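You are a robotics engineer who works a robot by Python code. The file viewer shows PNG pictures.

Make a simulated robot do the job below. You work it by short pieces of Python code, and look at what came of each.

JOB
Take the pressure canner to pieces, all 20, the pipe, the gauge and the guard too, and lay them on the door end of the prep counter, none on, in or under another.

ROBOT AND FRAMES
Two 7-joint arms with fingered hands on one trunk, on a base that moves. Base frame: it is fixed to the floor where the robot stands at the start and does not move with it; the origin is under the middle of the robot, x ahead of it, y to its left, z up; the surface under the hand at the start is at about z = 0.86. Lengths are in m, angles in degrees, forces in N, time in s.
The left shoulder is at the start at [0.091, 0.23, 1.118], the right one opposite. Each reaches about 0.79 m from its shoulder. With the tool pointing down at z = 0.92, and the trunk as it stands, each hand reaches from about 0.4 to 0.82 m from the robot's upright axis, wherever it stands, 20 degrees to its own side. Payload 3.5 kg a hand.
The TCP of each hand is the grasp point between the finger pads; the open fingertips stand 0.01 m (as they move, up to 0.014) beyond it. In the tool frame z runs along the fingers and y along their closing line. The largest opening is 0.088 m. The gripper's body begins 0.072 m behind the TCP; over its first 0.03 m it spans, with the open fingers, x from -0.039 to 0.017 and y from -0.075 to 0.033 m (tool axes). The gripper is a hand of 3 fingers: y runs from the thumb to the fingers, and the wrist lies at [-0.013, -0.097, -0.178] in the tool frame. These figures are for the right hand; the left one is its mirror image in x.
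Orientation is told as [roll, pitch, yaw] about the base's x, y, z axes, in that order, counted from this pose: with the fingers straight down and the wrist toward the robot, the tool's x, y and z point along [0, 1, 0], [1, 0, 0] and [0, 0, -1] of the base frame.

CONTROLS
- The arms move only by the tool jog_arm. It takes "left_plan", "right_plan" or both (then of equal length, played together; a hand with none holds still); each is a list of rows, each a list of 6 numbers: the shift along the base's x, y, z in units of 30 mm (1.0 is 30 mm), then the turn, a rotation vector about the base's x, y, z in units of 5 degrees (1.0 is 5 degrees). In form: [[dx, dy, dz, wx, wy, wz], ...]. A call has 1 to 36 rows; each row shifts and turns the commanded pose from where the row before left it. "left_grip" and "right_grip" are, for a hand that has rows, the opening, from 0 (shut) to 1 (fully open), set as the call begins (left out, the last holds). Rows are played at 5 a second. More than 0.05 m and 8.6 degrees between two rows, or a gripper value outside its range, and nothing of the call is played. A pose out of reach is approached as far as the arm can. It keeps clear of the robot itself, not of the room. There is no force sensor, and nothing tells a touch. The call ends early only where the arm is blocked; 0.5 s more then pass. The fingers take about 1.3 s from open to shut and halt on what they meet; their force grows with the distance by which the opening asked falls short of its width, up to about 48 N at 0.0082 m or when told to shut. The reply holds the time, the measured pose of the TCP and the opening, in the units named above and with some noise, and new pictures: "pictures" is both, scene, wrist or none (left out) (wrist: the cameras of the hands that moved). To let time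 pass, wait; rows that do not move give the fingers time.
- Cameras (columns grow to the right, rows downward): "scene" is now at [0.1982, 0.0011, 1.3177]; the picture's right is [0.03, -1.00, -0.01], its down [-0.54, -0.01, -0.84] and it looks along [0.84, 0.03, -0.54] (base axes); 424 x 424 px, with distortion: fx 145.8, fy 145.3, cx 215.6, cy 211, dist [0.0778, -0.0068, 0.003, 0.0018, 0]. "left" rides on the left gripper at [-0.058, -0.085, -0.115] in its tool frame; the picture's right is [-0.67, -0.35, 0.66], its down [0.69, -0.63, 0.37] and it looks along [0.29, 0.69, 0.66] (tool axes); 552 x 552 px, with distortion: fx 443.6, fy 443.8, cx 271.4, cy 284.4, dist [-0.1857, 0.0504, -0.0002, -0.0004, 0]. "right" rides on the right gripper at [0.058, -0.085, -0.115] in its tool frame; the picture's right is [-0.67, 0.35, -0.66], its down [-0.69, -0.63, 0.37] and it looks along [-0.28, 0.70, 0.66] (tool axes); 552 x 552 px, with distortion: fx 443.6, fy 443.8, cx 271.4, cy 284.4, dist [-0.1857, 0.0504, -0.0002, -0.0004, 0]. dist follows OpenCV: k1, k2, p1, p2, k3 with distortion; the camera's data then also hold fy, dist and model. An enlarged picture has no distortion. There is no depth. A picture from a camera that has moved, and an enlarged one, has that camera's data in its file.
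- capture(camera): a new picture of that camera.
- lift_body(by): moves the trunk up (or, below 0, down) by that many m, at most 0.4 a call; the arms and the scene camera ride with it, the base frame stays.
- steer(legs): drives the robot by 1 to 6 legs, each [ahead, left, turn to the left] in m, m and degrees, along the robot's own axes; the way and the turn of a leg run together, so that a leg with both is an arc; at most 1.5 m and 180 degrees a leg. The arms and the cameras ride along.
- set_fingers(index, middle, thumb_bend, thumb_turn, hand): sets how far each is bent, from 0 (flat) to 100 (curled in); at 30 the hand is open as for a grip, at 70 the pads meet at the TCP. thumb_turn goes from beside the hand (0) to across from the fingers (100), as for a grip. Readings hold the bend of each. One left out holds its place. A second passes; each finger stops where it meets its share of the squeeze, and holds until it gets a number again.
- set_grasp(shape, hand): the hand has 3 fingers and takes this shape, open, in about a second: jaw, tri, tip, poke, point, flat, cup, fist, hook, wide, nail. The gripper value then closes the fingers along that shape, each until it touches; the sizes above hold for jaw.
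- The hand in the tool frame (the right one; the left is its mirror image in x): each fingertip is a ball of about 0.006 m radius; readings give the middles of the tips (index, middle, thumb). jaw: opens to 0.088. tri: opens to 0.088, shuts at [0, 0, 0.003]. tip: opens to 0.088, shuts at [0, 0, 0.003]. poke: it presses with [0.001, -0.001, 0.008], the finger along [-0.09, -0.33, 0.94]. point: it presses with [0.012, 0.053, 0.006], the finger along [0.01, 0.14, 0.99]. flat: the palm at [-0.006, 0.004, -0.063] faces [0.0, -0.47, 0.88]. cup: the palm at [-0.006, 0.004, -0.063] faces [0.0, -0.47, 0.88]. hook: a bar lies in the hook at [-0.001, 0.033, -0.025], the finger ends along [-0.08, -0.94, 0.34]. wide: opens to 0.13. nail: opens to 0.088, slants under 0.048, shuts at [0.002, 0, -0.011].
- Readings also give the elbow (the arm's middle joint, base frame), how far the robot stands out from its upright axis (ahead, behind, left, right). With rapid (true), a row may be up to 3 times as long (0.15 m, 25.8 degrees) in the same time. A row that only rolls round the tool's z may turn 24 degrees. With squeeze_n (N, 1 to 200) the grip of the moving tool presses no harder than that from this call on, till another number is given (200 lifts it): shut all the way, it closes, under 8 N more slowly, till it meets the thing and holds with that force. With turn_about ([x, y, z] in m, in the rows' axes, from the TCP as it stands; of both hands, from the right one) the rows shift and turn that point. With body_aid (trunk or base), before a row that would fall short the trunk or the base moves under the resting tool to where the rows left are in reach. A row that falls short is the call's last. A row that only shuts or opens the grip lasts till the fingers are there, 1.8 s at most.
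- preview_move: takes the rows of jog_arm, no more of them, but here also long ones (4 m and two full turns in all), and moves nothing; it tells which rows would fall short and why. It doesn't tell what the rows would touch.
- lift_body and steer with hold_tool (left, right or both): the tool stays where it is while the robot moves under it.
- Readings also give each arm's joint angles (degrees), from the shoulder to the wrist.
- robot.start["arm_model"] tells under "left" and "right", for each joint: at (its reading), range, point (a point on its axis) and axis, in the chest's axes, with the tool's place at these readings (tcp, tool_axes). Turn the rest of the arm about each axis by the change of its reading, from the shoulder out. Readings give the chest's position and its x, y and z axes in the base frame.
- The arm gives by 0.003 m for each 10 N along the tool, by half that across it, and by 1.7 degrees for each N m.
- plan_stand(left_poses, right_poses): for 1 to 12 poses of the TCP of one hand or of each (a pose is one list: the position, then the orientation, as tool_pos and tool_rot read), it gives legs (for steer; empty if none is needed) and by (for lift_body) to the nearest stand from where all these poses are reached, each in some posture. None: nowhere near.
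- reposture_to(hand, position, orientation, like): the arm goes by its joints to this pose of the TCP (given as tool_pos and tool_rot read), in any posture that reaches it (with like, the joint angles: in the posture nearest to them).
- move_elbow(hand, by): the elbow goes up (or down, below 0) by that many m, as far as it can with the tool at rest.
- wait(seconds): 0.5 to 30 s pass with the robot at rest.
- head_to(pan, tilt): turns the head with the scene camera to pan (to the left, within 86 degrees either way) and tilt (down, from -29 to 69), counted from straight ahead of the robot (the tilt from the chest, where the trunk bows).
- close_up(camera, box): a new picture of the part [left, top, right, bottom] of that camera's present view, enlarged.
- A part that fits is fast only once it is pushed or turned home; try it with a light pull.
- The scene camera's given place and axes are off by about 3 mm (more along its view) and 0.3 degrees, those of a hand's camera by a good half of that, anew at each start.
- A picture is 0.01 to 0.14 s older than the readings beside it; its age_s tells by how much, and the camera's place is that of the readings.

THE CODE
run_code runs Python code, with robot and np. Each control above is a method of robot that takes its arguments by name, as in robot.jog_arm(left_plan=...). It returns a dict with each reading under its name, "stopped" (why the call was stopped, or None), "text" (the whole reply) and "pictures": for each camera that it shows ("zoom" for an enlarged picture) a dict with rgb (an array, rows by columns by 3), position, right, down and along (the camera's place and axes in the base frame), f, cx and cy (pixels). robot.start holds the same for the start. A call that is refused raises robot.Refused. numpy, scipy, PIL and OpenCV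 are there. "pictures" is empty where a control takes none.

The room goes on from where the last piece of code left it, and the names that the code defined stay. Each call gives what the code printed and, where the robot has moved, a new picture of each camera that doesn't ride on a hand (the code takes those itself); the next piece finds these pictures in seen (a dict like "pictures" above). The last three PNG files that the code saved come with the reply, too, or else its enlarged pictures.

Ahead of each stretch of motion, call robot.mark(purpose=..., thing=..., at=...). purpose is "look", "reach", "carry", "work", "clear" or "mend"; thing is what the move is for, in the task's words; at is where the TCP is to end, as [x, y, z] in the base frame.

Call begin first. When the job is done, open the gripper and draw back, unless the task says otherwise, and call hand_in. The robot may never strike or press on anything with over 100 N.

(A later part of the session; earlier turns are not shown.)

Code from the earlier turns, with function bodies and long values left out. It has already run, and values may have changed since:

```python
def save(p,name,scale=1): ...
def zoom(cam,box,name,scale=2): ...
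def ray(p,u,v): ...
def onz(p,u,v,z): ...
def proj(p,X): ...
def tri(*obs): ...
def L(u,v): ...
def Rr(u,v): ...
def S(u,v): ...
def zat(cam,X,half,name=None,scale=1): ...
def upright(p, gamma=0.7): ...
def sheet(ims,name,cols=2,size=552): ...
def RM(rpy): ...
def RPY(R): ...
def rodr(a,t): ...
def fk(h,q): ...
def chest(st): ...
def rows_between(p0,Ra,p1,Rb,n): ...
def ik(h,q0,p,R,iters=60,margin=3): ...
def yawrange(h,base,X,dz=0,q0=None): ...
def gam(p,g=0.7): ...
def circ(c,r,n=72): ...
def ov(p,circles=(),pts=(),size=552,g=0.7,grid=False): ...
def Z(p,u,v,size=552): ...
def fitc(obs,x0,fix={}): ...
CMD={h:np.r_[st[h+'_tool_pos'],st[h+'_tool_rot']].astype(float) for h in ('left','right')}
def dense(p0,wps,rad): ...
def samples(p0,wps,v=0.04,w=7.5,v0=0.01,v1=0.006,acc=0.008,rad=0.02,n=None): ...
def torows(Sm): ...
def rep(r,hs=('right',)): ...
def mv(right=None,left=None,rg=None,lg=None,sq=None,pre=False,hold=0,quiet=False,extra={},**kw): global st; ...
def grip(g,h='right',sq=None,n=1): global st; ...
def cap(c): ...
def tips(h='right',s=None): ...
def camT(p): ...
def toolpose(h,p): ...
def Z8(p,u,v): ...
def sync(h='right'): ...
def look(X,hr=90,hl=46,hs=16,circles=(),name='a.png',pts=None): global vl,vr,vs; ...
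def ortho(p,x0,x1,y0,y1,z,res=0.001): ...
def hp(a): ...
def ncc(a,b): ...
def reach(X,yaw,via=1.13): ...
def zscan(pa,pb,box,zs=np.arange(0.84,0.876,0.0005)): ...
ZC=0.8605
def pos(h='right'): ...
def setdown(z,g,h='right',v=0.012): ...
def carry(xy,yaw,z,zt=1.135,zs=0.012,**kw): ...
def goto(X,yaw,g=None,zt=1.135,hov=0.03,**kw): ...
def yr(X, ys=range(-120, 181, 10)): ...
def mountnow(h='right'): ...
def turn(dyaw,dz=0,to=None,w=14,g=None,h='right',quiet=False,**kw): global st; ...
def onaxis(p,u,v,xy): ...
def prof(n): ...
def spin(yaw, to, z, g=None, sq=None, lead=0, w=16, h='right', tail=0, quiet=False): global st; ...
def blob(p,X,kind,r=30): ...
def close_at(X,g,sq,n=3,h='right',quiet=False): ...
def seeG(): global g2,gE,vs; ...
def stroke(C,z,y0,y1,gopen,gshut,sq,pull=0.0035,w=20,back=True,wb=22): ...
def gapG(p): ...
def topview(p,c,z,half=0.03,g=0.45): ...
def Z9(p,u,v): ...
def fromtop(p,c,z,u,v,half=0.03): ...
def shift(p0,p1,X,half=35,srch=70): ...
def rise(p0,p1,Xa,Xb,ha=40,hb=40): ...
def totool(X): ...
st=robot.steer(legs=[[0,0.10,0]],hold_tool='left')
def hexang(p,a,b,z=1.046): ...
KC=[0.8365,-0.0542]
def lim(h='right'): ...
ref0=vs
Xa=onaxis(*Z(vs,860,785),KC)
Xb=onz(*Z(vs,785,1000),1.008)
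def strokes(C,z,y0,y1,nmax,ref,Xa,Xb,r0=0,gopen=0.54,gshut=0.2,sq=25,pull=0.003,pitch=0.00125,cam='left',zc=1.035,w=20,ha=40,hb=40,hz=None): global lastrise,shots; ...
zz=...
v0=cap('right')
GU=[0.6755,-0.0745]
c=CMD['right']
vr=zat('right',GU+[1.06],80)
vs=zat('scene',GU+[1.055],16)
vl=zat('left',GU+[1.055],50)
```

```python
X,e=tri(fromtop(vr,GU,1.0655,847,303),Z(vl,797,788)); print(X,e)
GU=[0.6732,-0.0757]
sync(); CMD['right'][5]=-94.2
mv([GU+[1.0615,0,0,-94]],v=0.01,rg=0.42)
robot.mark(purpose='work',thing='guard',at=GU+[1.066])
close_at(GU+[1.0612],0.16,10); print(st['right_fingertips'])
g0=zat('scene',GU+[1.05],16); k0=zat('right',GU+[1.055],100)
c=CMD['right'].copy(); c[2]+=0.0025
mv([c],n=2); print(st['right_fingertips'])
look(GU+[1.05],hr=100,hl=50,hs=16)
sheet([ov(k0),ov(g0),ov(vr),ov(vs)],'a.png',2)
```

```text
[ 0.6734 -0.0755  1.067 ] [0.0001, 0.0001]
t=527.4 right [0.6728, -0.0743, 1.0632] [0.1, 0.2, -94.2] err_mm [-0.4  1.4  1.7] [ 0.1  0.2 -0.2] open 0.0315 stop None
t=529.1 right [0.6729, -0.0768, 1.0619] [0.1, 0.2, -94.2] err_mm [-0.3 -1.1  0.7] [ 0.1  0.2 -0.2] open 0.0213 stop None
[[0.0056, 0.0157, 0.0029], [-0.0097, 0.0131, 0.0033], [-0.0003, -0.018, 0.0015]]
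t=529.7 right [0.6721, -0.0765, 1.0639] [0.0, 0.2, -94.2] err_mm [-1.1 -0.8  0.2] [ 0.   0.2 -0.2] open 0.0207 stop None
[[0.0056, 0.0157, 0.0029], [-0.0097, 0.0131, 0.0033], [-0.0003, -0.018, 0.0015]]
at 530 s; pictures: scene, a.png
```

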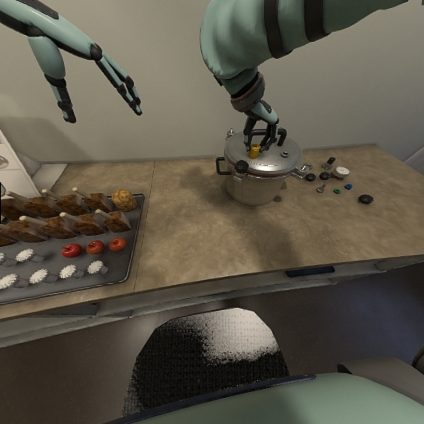

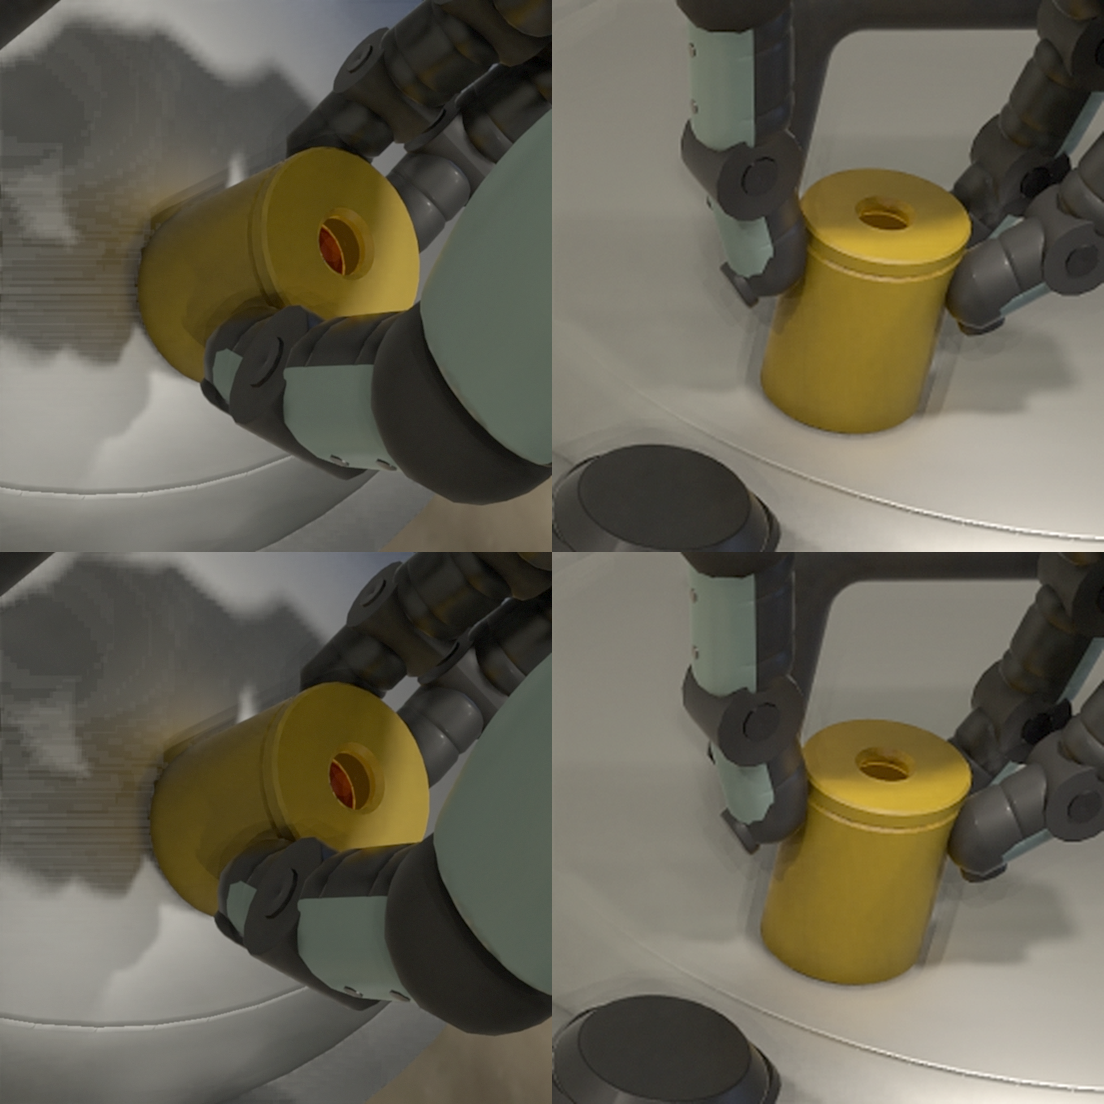

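```python
ref0=g0; Xa=onaxis(*Z(g0,885,215),GU); Xb=onz(*Z(g0,665,500),1.046)
gL0=vl
spin(-10,GU,1.0622,g=0.14,sq=15,w=10)
look(GU+[1.05],hr=100,hl=50,hs=16)
print(rise(gL0,vl,onaxis(*Z(gL0,290,390),GU) if False else GU+[1.04],[0.63,-0.029,1.05]))
sheet([ov(vr),ov(vs),ov(gL0),ov(vl)],'a.png',2)
```

```text
t=532.1 right [0.6761, -0.0709, 1.064] [-0.4, -0.1, -10.0] err_mm [2.9 4.8 1.8] [-0.4 -0.1  0. ] open 0.017 stop None
   tips y [0.008, 0.0131, -0.0124] x [0.0057, -0.0097, 0.0054]
(11.46, 0.57, 0.96)
at 532 s; pictures: scene, a.png
```

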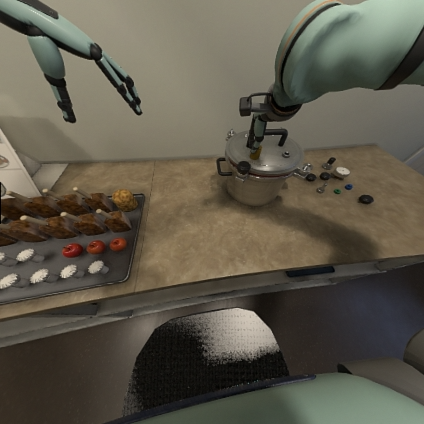

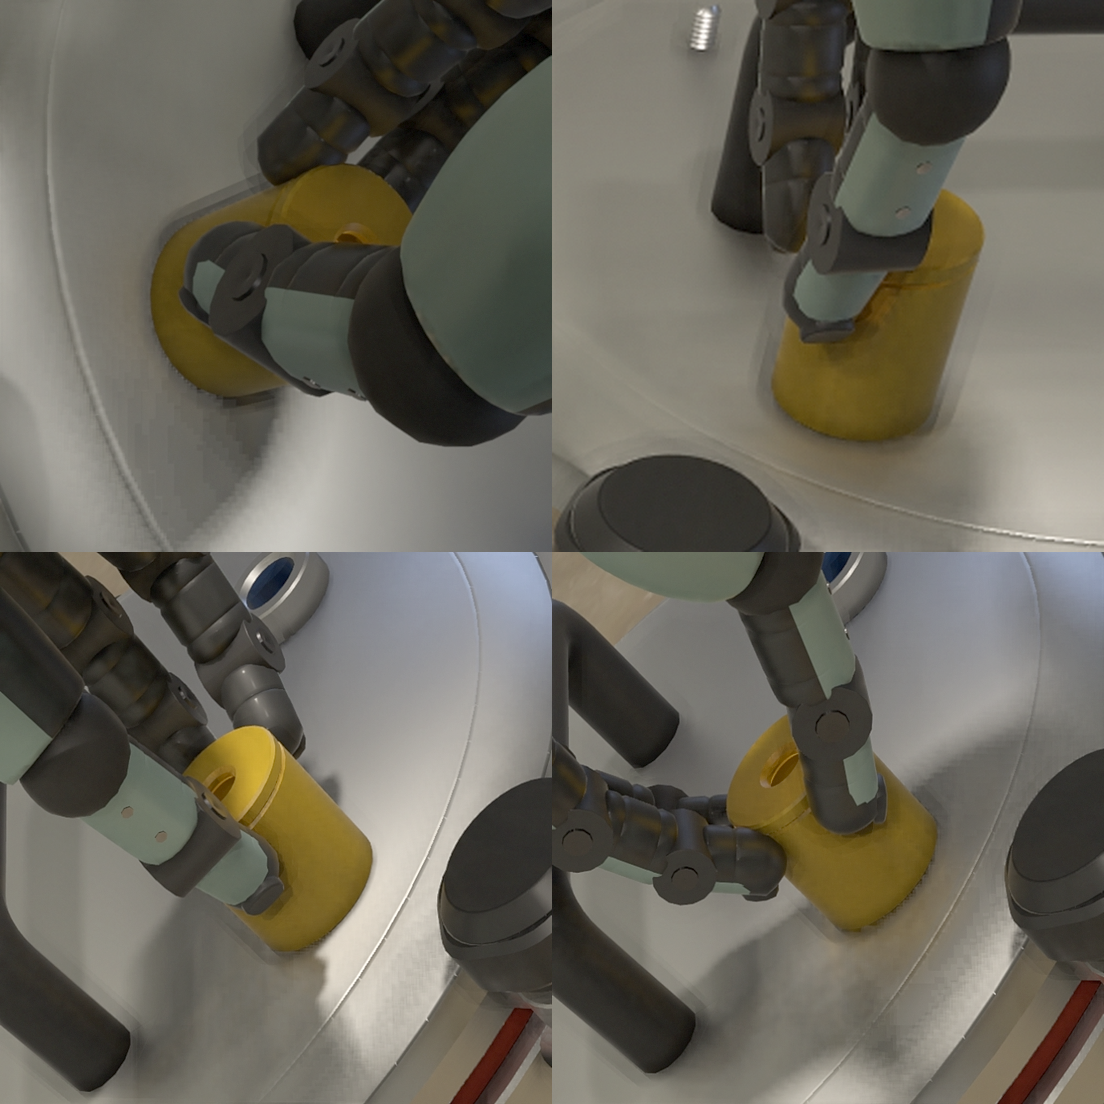

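```python
robot.mark(purpose='mend',thing='guard',at=GU+[1.058])
grip(0.42,n=2)
sync()
spin(-75,GU,1.0575,w=12)
vr=zat('right',GU+[1.06],100); vs=zat('scene',GU+[1.05],16)
sheet([ov(vr,pts=tips()),topview(vr,GU,1.0665),ov(vs)],'a.png',3)
```

```text
t=534.2 right [0.6726, -0.0757, 1.0635] [-0.2, 0.3, -10.0] err_mm [-0.6  0.   1.3] [-0.2  0.3  0. ] open 0.0367 stop None
t=536.2 right [0.6735, -0.0744, 1.0581] [0.1, 0.1, -75.2] err_mm [0.3 1.3 0.6] [ 0.1  0.1 -0.2] open 0.0364 stop None
   tips y [0.0241, 0.0253, -0.0244] x [0.005, -0.0093, 0.0002]
at 536 s; pictures: scene, a.png
```

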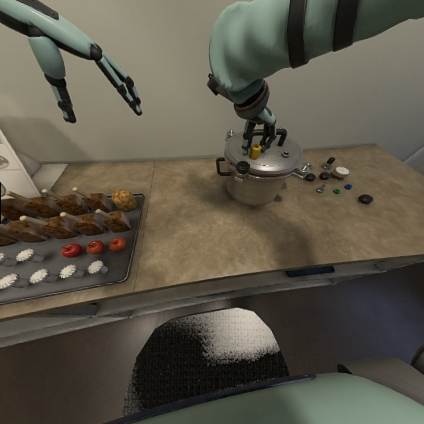

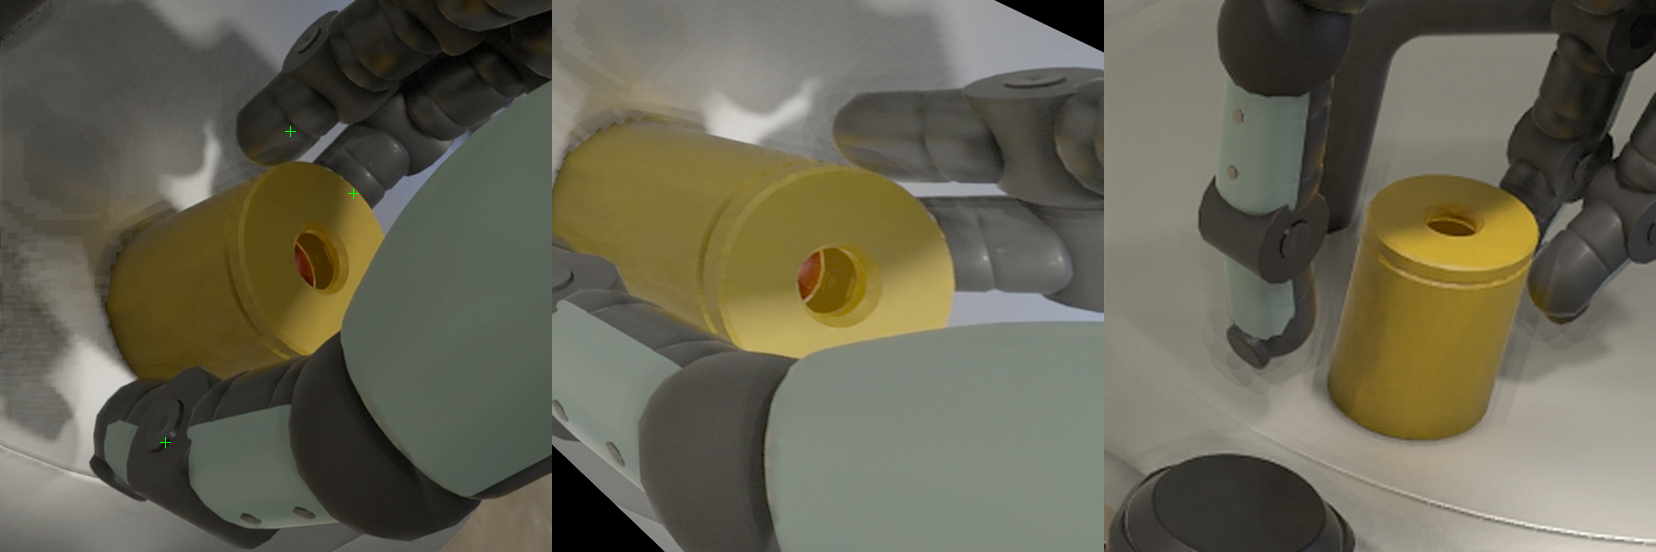

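```python
GU=[0.6723,-0.0757]
robot.mark(purpose='work',thing='guard',at=GU+[1.09])
close_at([0.6735,-0.0754,1.0578],0.1,22); print(st['right_fingertips'])
g0=zat('scene',GU+[1.04],24); k0=zat('left',GU+[1.04],70)
c=CMD['right'].copy(); c[2]+=0.007
mv([c],n=5,v0=0.002,v1=0.002,v=0.002); print(st['right_fingertips'])
vs=zat('scene',GU+[1.04],24); vl=zat('left',GU+[1.04],70)
sheet([ov(k0),ov(g0),ov(vl),ov(vs)],'a.png',2)
```

```text
t=537.8 right [0.6752, -0.0757, 1.0563] [0.0, 0.0, -75.0] err_mm [ 1.7 -0.3 -1.5] [0. 0. 0.] open 0.0201 stop None
[[0.0052, 0.0137, 0.0027], [-0.0085, 0.0173, 0.0037], [0.0015, -0.0137, 0.002]]
t=539.2 right [0.6734, -0.0749, 1.0645] [0.1, 0.0, -75.1] err_mm [-0.1  0.5 -0.3] [ 0.1  0.  -0.1] open 0.0193 stop None
[[0.0056, 0.013, 0.0025], [-0.0102, 0.0176, 0.0031], [-0.0012, -0.0139, 0.0025]]
at 539 s; pictures: scene, a.png
```

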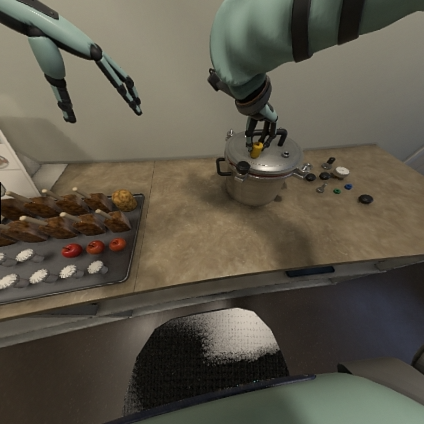

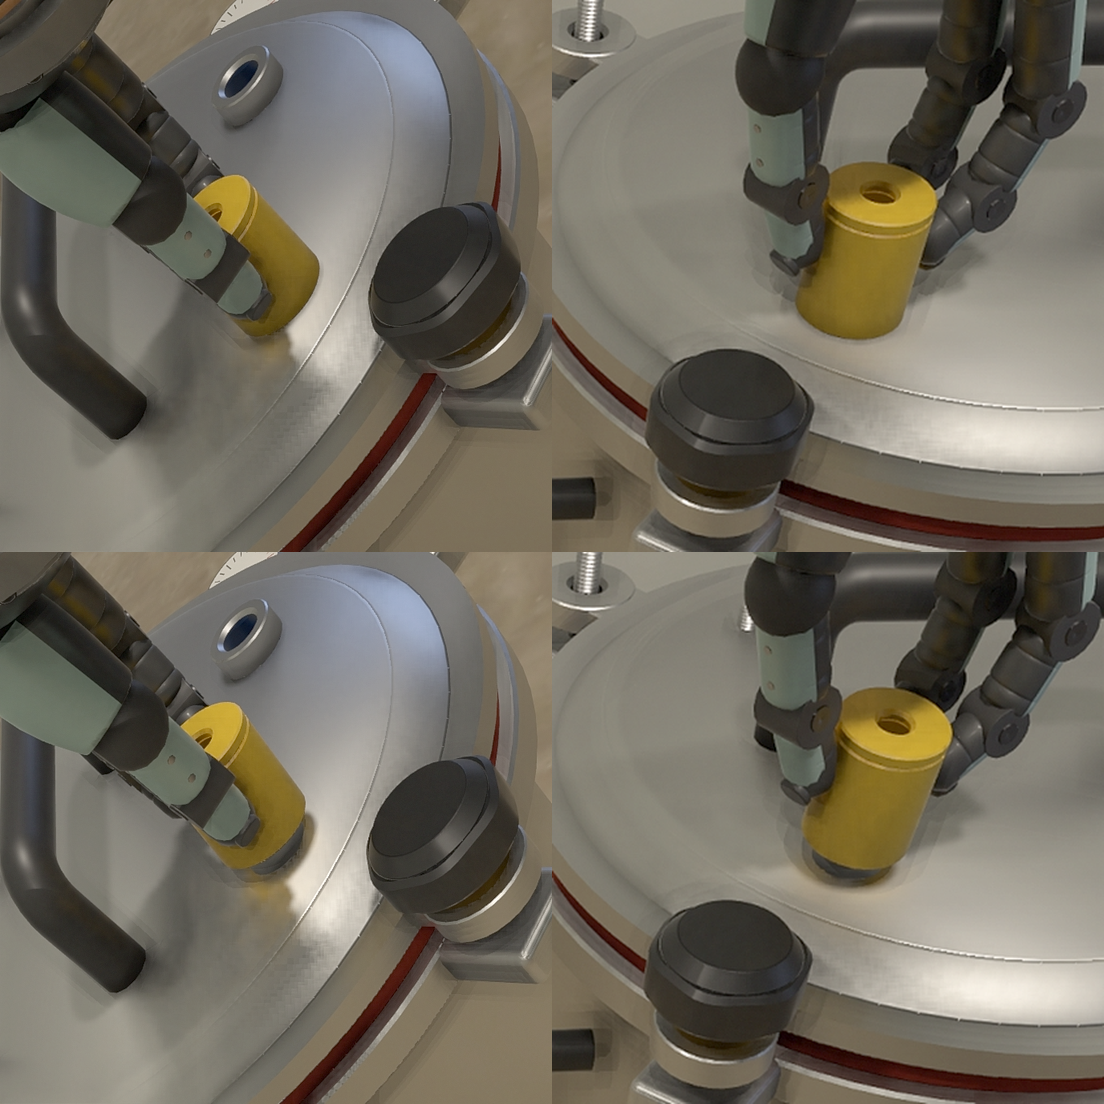

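```python
robot.mark(purpose='carry',thing='guard',at=[0.575,-0.445,0.881])
c=CMD['right'].copy(); c[2]=1.098
mv([c],v=0.01,v0=0.003,rg=0.14,sq=11); print(st['right_fingertips'])
look(GU+[1.06],hr=130,hl=60,hs=20)
```

```text
t=541.0 right [0.6742, -0.0778, 1.0987] [0.0, 0.0, -75.1] err_mm [ 0.7 -2.4  0.7] [ 0.   0.  -0.1] open 0.0213 stop None
[[0.0053, 0.0144, 0.0028], [-0.0102, 0.0176, 0.0031], [0.0002, -0.0147, 0.0022]]
at 541 s; pictures: scene, a.png
```

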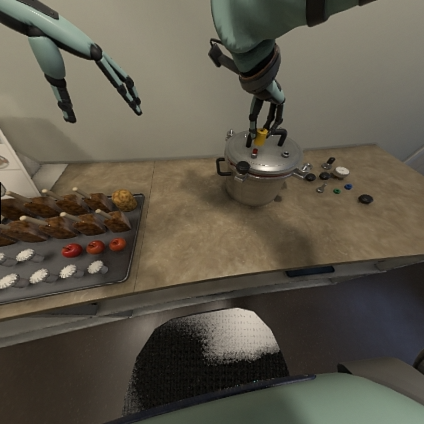

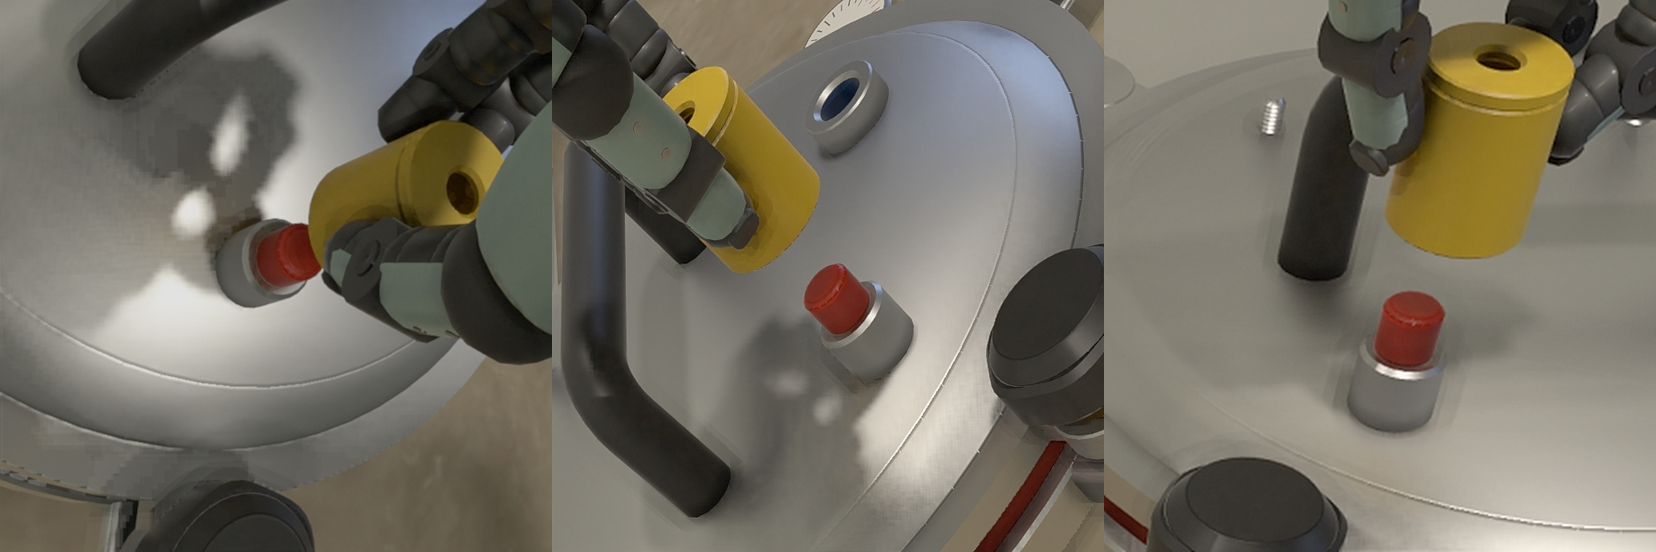

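```python
X,e=tri(Z(vr,305,251),Z(vl,824,285)); print(X,e,tri(Z(vl,824,285),Z(vs,1414,308)))
sync(); c=CMD['right'].copy()
mv([[0.66,-0.12,1.11,0,0,-65],[0.60,-0.36,1.10,0,0,-25],[0.575,-0.445,0.99,0,0,-10],[0.575,-0.445,ZC+0.033,0,0,-10]],rad=[(0.03,0.05),(0.08,0.08),(0.05,0.05)],v=0.034,v1=0.01); print(st['right_fingertips'])
assert st['right_opening']>0.016
vs=zat('scene',[0.575,-0.445,0.88],18); vr=zat('right',[0.575,-0.445,0.885],120); sheet([ov(vs),ov(vr)],'a.png')
```

```text
[ 0.6718 -0.0782  1.06  ] [0.0009, 0.0009] (array([ 0.6735, -0.0826,  1.055 ]), [0.0016, 0.0016])
t=545.8 right [0.5749, -0.4442, 0.8927] [-0.1, 0.2, -10.2] err_mm [-0.1  0.8 -0.8] [-0.1  0.2 -0.2] open 0.0206 stop None
[[0.005, 0.0131, 0.002], [-0.0097, 0.0169, 0.0024], [0.0002, -0.0147, 0.0022]]
at 546 s; pictures: scene, a.png
```

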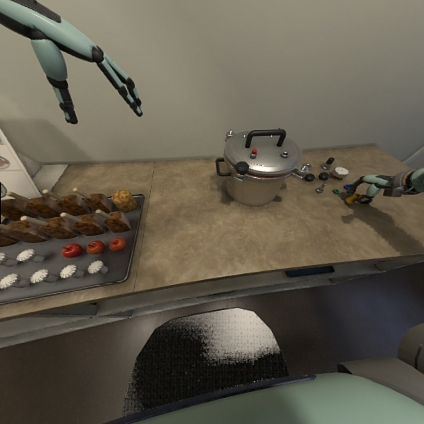

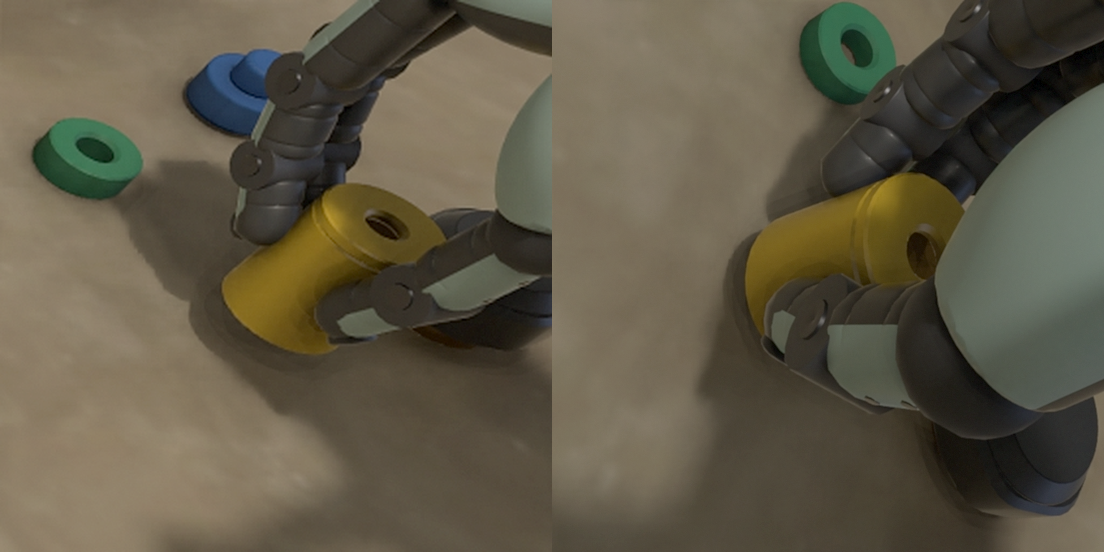

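```python
setdown(ZC+0.0205,0.44)
v0=zat('scene',[0.575,-0.445,0.88],18)
PN=[0.6723,-0.0765]
robot.mark(purpose='reach',thing='red lock pin',at=PN+[1.058])
sync(); c=CMD['right']
mv([[c[0],c[1],0.93,0,0,-10],[c[0]+0.01,c[1]+0.08,1.10,0,0,-30],PN+[1.115,0,0,-70],PN+[1.076,0,0,-75]],rad=[0.02,(0.1,0.08),(0.04,0.02)])
vr=zat('right',PN+[1.055],60); vs=zat('scene',PN+[1.055],14); vl=zat('left',PN+[1.055],46)
sheet([ov(v0),topview(vr,PN,1.0595,0.02),ov(vs),ov(vl)],'a.png',2)
```

```text
t=546.4 right [0.5748, -0.4444, 0.8818] [-0.1, 0.3, -10.2] err_mm [-0.2  0.6  0. ] [-0.1  0.3 -0.2] open 0.0206 stop None
t=548.0 right [0.5747, -0.4445, 0.8821] [-0.1, 0.2, -10.3] err_mm [-0.3  0.5  0.3] [-0.1  0.2 -0.3] open 0.0381 stop None
t=552.6 right [0.6721, -0.0755, 1.0744] [0.2, 0.0, -74.9] err_mm [-0.2  1.  -1.6] [0.2 0.  0.1] open 0.0382 stop None
at 553 s; pictures: scene, a.png
```

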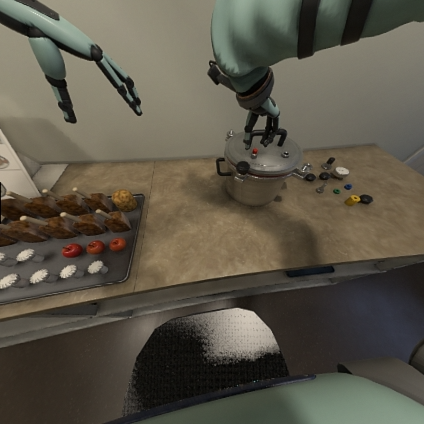

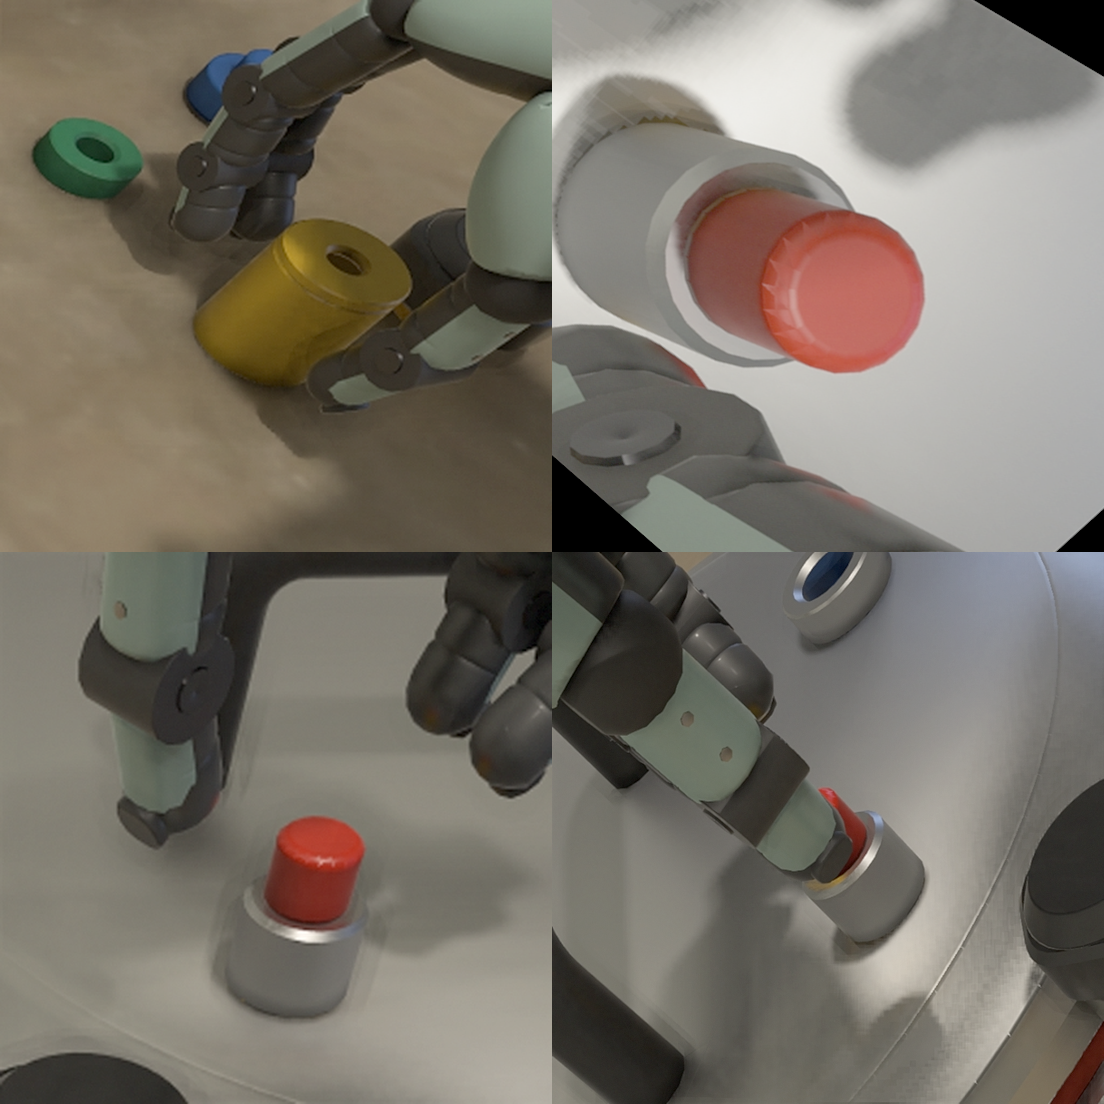

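```python
sync()
mv([[0.6721,-0.0762,1.0585,0,0,-75]],v=0.01,rg=0.27)
sync()
mv([[0.6721,-0.0762,1.0585,0,0,-75]],rg=0.03,sq=4,n=6); print(st['right_fingertips'])
k0=zat('right',PN+[1.055],80); g0=zat('scene',PN+[1.055],14)
sheet([ov(k0),ov(g0)],'a.png',2)
```

```text
t=553.5 right [0.6728, -0.0773, 1.0588] [0.2, 0.0, -74.9] err_mm [ 0.7 -1.1  0.3] [0.2 0.  0.1] open 0.027 stop None
t=555.8 right [0.6722, -0.0769, 1.0606] [0.2, 0.0, -74.9] err_mm [ 0.1 -0.7  2.1] [0.2 0.  0.1] open 0.0066 stop None
[[0.0048, 0.0074, 0.0036], [-0.0086, 0.009, 0.0047], [0.0007, -0.0078, 0.0014]]
at 556 s; pictures: scene, a.png
```

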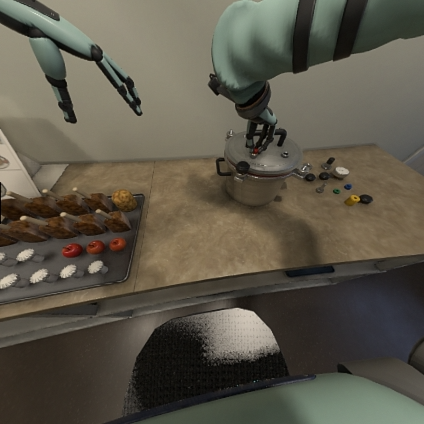

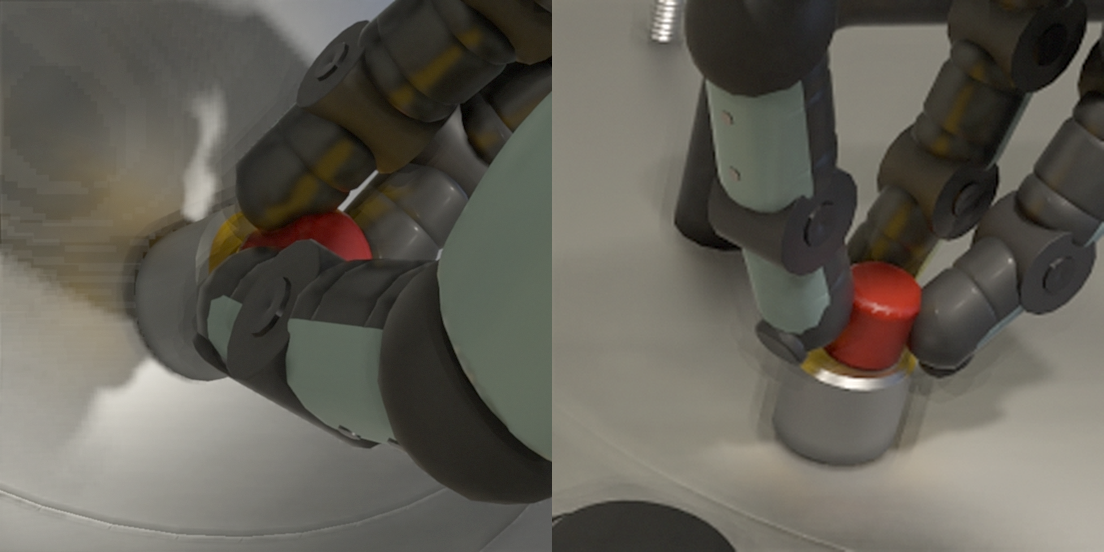

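```python
robot.mark(purpose='carry',thing='red lock pin',at=[0.575,-0.385,0.88])
c=CMD['right'].copy(); c[2]+=0.028
mv([c],v=0.007,v0=0.003); print(st['right_fingertips'])
look(PN+[1.065],hr=110,hl=50,hs=16)
```

```text
t=557.3 right [0.6725, -0.0768, 1.0866] [0.2, 0.0, -74.9] err_mm [ 0.4 -0.6  0.1] [0.2 0.  0.1] open 0.0043 stop None
[[0.0054, 0.006, 0.0039], [-0.0095, 0.0063, 0.0031], [-0.0003, -0.0071, 0.0026]]
at 557 s; pictures: scene, a.png
```

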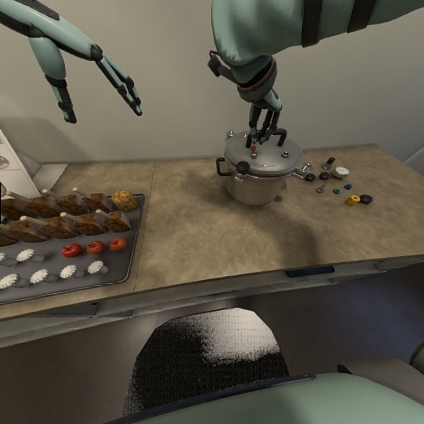

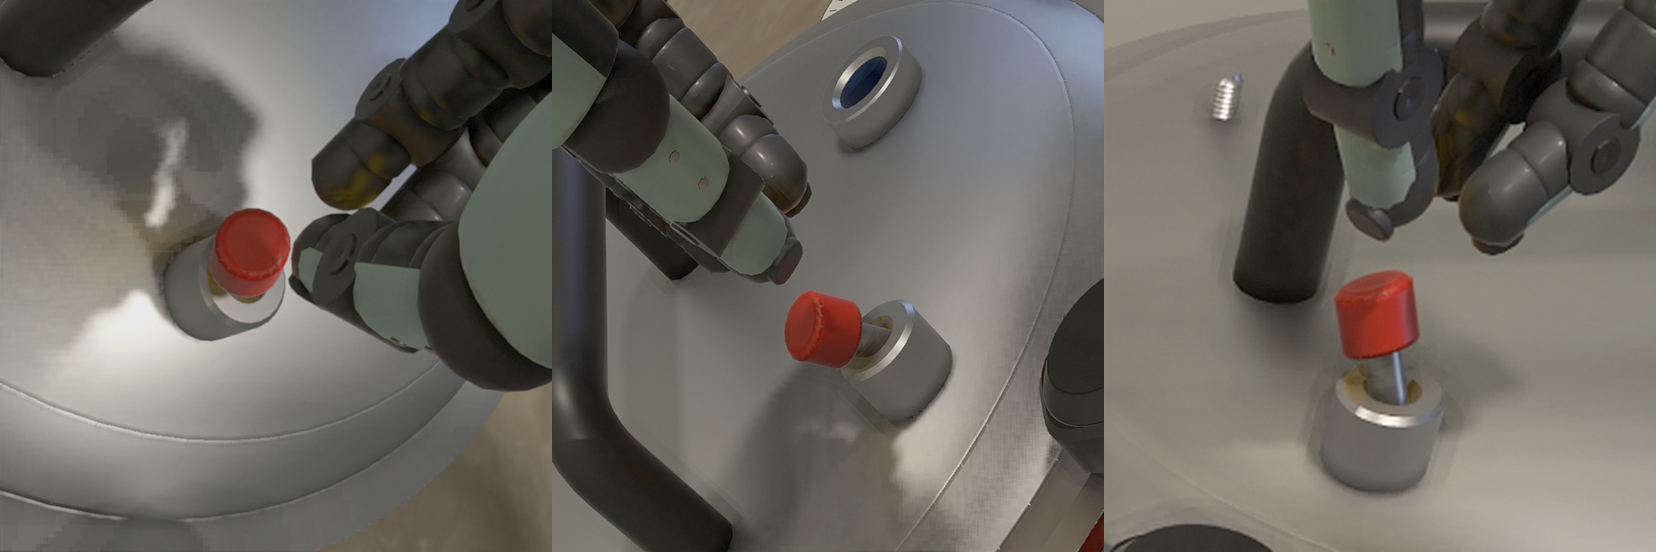

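```python
A,e=tri(Z(vr,253,241),Z(vl,803,326)); print('top',A,e, tri(Z(vr,253,241),Z(vs,1372,285)))
B,e=tri(Z(vl,848,334),Z(vs,1382,343)); print('bottom L/S',B,e,'top L/S',tri(Z(vl,803,326),Z(vs,1372,285)),'boss L/S',tri(Z(vl,879,336),Z(vs,1388,392)), 'boss R/L',tri(Z(vr,243,282),Z(vl,879,336)))
pinR,pinL,pinS=vr,vl,vs
```

```text
top [ 0.679  -0.0733  1.065 ] [0.0007, 0.0007] (array([ 0.6775, -0.0767,  1.0604]), [0.0002, 0.0002])
bottom L/S [ 0.6766 -0.0807  1.0515] [0.001, 0.001] top L/S (array([ 0.681 , -0.0787,  1.0597]), [0.0015, 0.0015]) boss L/S (array([ 0.673 , -0.0821,  1.0454]), [0.0014, 0.0014]) boss R/L (array([ 0.6716, -0.0774,  1.0502]), [0.0004, 0.0004])
at 557 s; pictures: none, as the robot has not moved
```

```python
robot.mark(purpose='mend',thing='red lock pin',at=[0.6745,-0.0758,1.051])
st=robot.set_grasp(shape='nail',hand='right')
sync()
mv([[0.6745,-0.0758,1.072,0,0,-61],[0.6745,-0.0758,1.0512,0,0,-61]],v=0.007,v0=0.002,v1=0.003,rg=0.026/0.088,hold=3,rad=0.005,w=4); print(st['right_fingertips'])
look([0.6768,-0.0745,1.06],hr=90,hl=50,hs=16,pts=tips())
```

```text
t=562.6 right [0.6741, -0.0749, 1.0529] [0.0, 0.3, -61.0] err_mm [-0.4  0.9  1.7] [0.  0.3 0. ] open 0.0254 stop None
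[[0.002, 0.0191, -0.0105], [-0.0072, -0.0032, -0.0404], [0.001, -0.019, -0.011]]
at 563 s; pictures: scene, a.png
```

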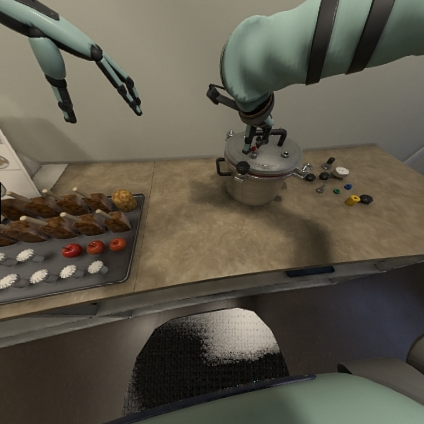

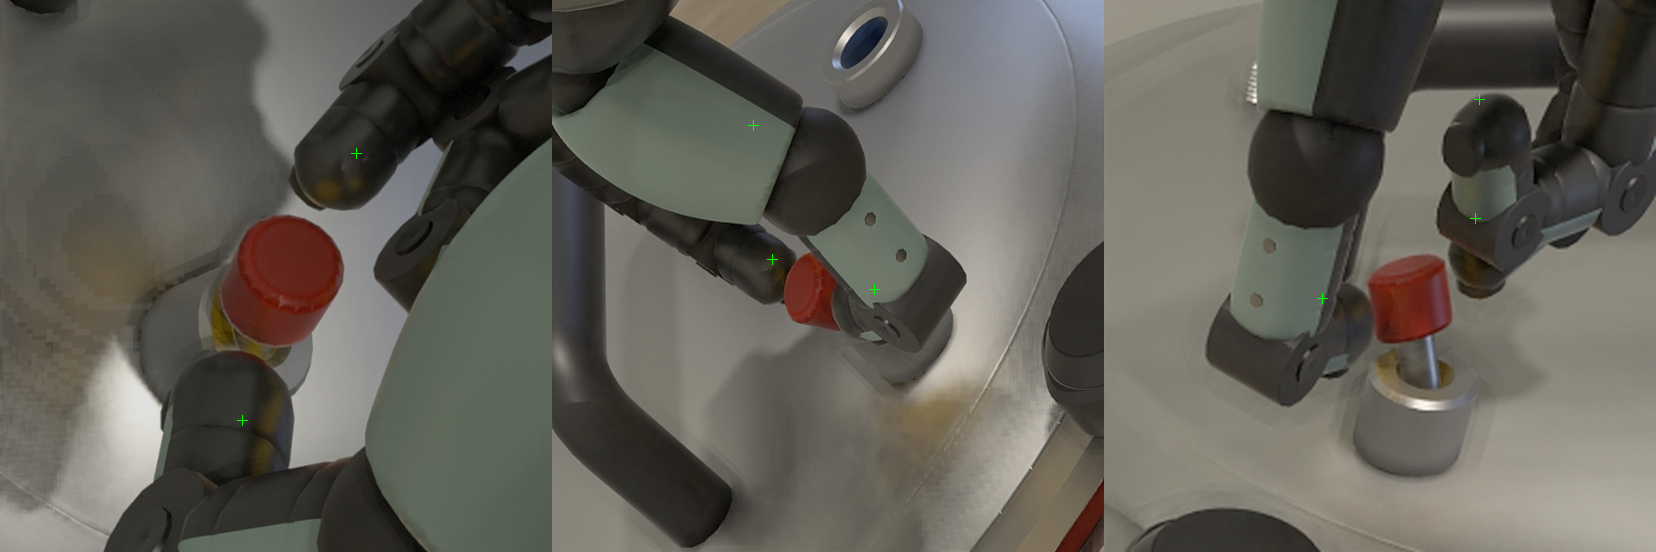

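```python
c=CMD['right'].copy(); c[2]-=0.001
mv([c],rg=0.0,sq=4,n=6); print(st['right_fingertips'])
look([0.6768,-0.0745,1.06],hr=90,hl=50,hs=16)
```

```text
t=564.7 right [0.6764, -0.075, 1.0496] [0.1, 0.3, -61.1] err_mm [ 1.9  0.8 -0.6] [ 0.1  0.3 -0.1] open 0.008 stop None
[[0.0033, 0.0077, -0.0107], [-0.0067, -0.0026, -0.0468], [0.0022, -0.0135, -0.0121]]
at 565 s; pictures: scene, a.png
```

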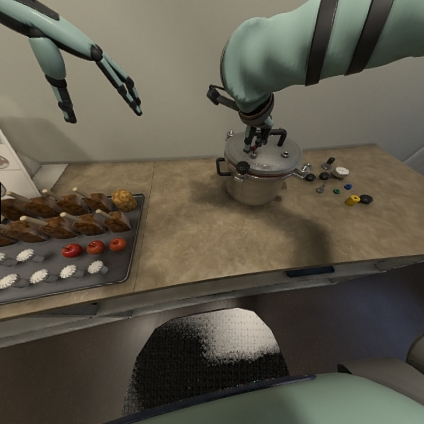

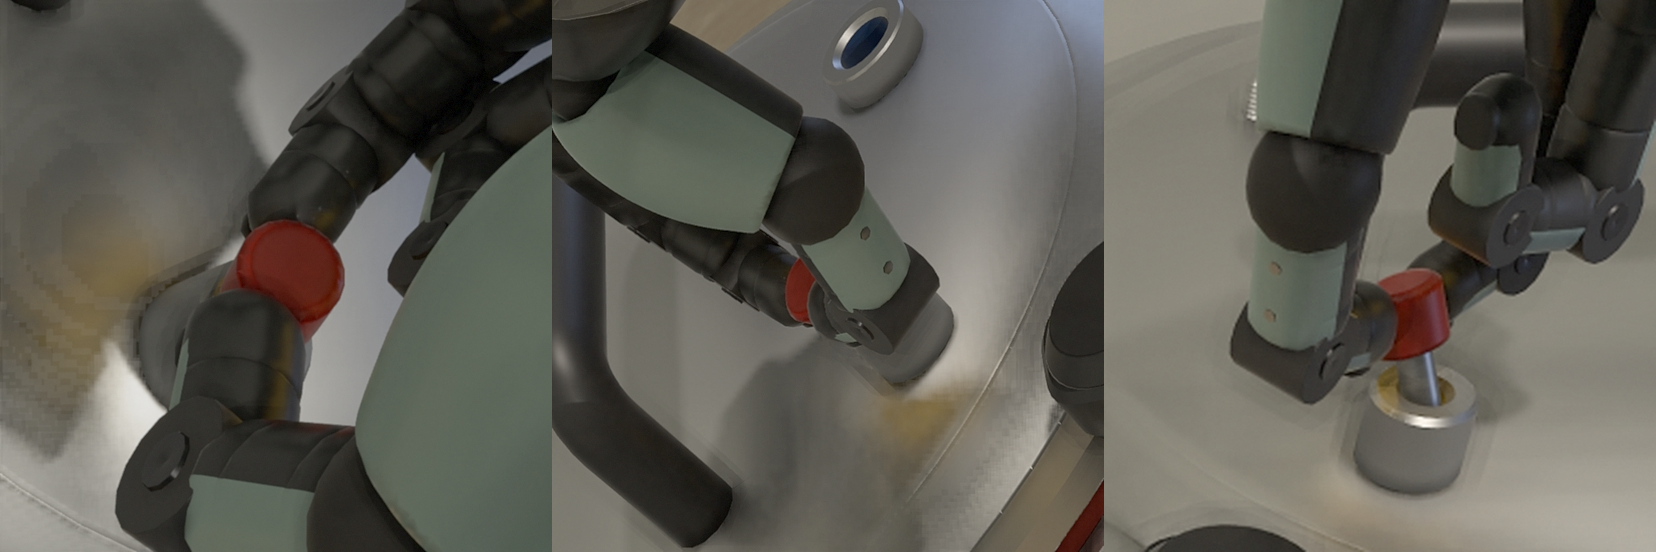

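```python
c=CMD['right'].copy()
mv([c+[0.003,0.0017,0.008,0,0,0],c+[0.003,0.0017,0.024,0,0,0]],v=0.006,v0=0.002,rad=0.003); print(st['right_fingertips'])
look([0.679,-0.073,1.075],hr=110,hl=50,hs=18)
```

```text
t=566.1 right [0.6764, -0.0738, 1.0722] [0.0, 0.3, -61.0] err_mm [-1.1  0.3 -2. ] [0.  0.3 0. ] open 0.0079 stop None
[[0.0033, 0.0077, -0.0107], [-0.0067, -0.0026, -0.0468], [0.0022, -0.0135, -0.0121]]
at 566 s; pictures: scene, a.png
```

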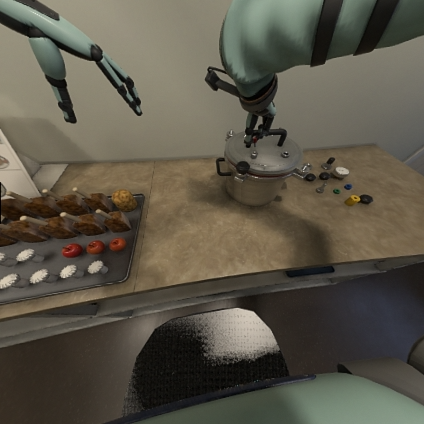

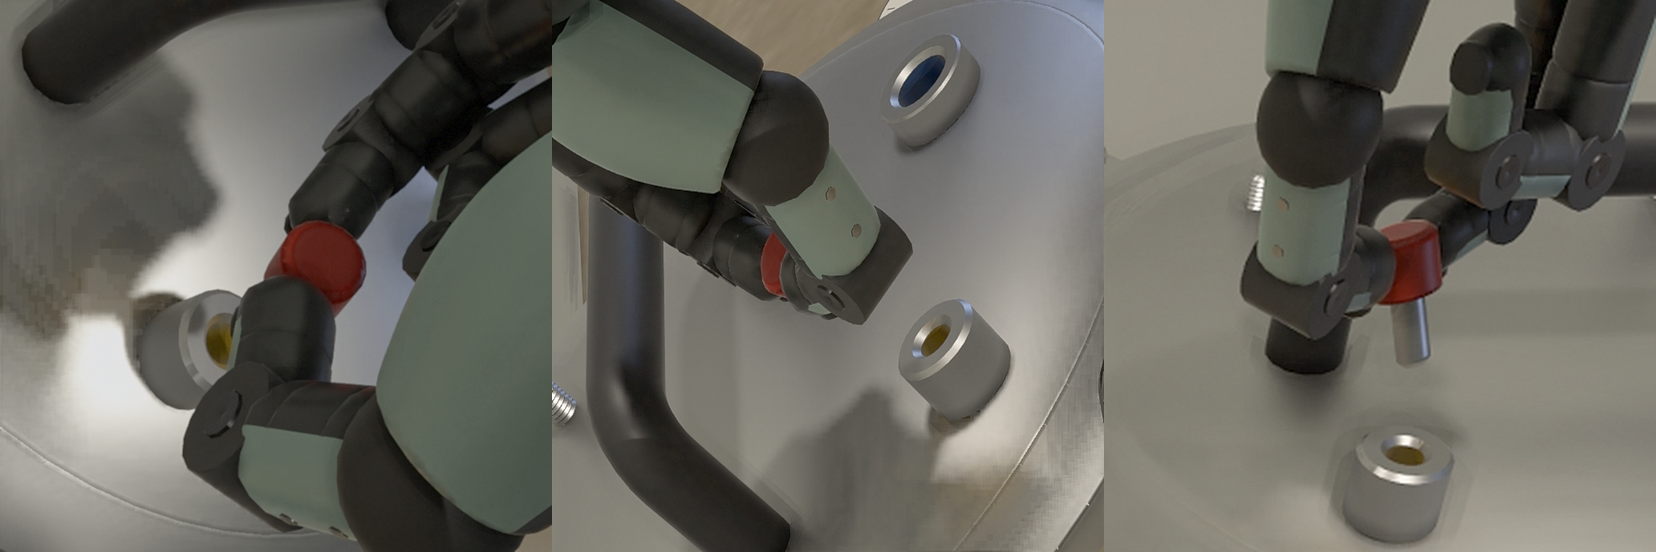

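```python
robot.mark(purpose='carry',thing='red lock pin',at=[0.58,-0.378,0.856])
sync(); c=CMD['right'].copy()
mv([[0.665,-0.085,1.10,0,0,-58],[0.575,-0.36,1.085,0,0,-42],[0.572,-0.385,0.96,0,0,-35],[0.572,-0.385,0.874,0,0,-35]],rad=[(0.02,0.05),(0.08,0.08),(0.05,0.05)],v=0.03,v1=0.008); print(st['right_fingertips'])
assert st['right_opening']>0.005
sync(); xt=np.array([0.574,0.819,0,0,0,0]); c=CMD['right'].copy()
a=c.copy(); a[2]=0.8665; b=c+0.006*xt; b[2]=0.8625; d=c+0.010*xt; d[2]=0.8568
mv([a,b,d],v=0.004,v0=0.003,v1=0.002,rad=0.002)
k0=zat('right',[0.578,-0.378,0.866],100)
grip(0.028/0.088,n=2)
v0=zat('right',[0.578,-0.378,0.866],130)
sheet([ov(k0),ov(v0)],'a.png')
```

```text
t=571.0 right [0.5744, -0.3842, 0.8776] [0.2, 0.4, -35.1] err_mm [2.4 0.8 3.6] [ 0.2  0.4 -0.1] open 0.0072 stop None
[[0.0028, 0.0073, -0.0106], [-0.0067, -0.0026, -0.0468], [0.0023, -0.0139, -0.011]]
t=572.9 right [0.5784, -0.3767, 0.8564] [0.2, 0.4, -35.1] err_mm [-1.7 -0.7 -0.4] [ 0.2  0.4 -0.1] open 0.0059 stop None
t=574.0 right [0.5784, -0.3767, 0.8567] [0.2, 0.4, -35.1] err_mm [-1.7 -0.7 -0.1] [ 0.2  0.4 -0.1] open 0.0299 stop None
at 574 s; pictures: scene, a.png
```

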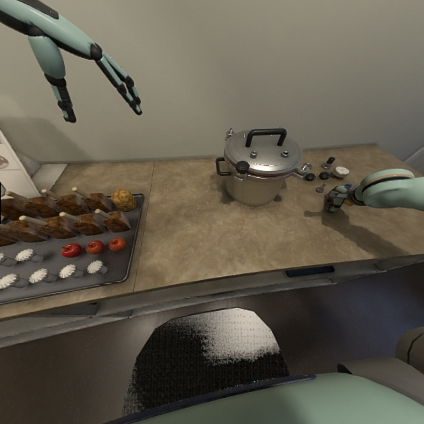

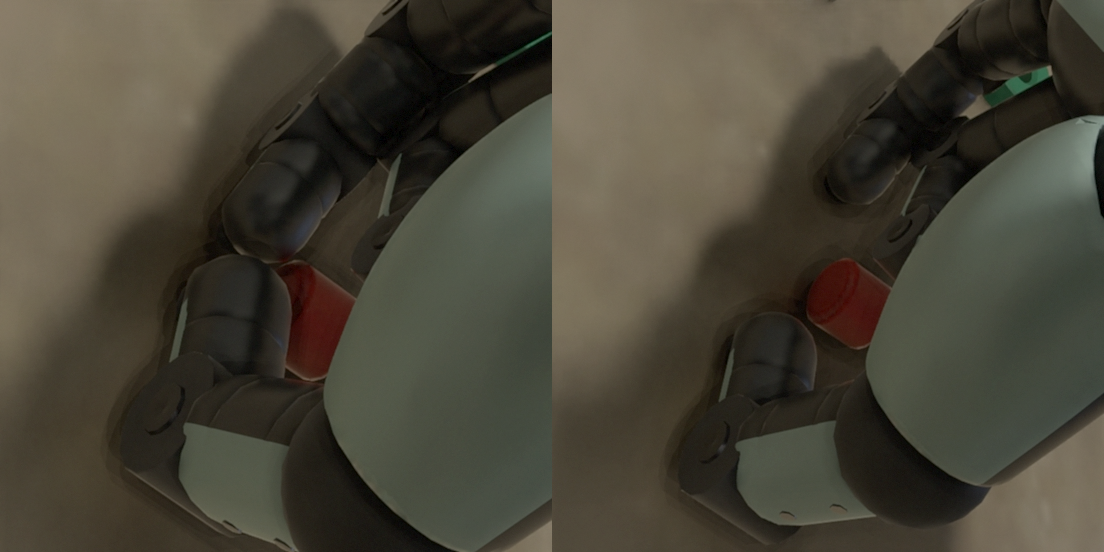

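```python
KC=[0.629,-0.0295]
robot.mark(purpose='reach',thing='near left clamp knob',at=KC+[1.043])
sync(); c=CMD['right']
mv([[c[0],c[1],0.91,0,0,-35],[c[0]-0.005,c[1]+0.03,1.09,0,0,-45],KC+[1.10,0,0,-78],KC+[1.068,0,0,-82]],rad=[0.02,(0.1,0.08),(0.04,0.02)])
st=robot.set_grasp(shape='jaw',hand='right')
vr=zat('right',KC+[1.045],90); vs=zat('scene',KC+[1.045],20); v0=zat('scene',[0.62,-0.43,0.87],40)
sheet([topview(vr,KC,1.0505),ov(vs),ov(v0)],'a.png',3)
```

```text
t=578.5 right [0.6291, -0.0275, 1.0671] [0.3, -0.1, -81.9] err_mm [ 0.1  2.  -0.9] [ 0.3 -0.1  0.1] open 0.0292 stop None
at 583 s; pictures: scene, a.png
```

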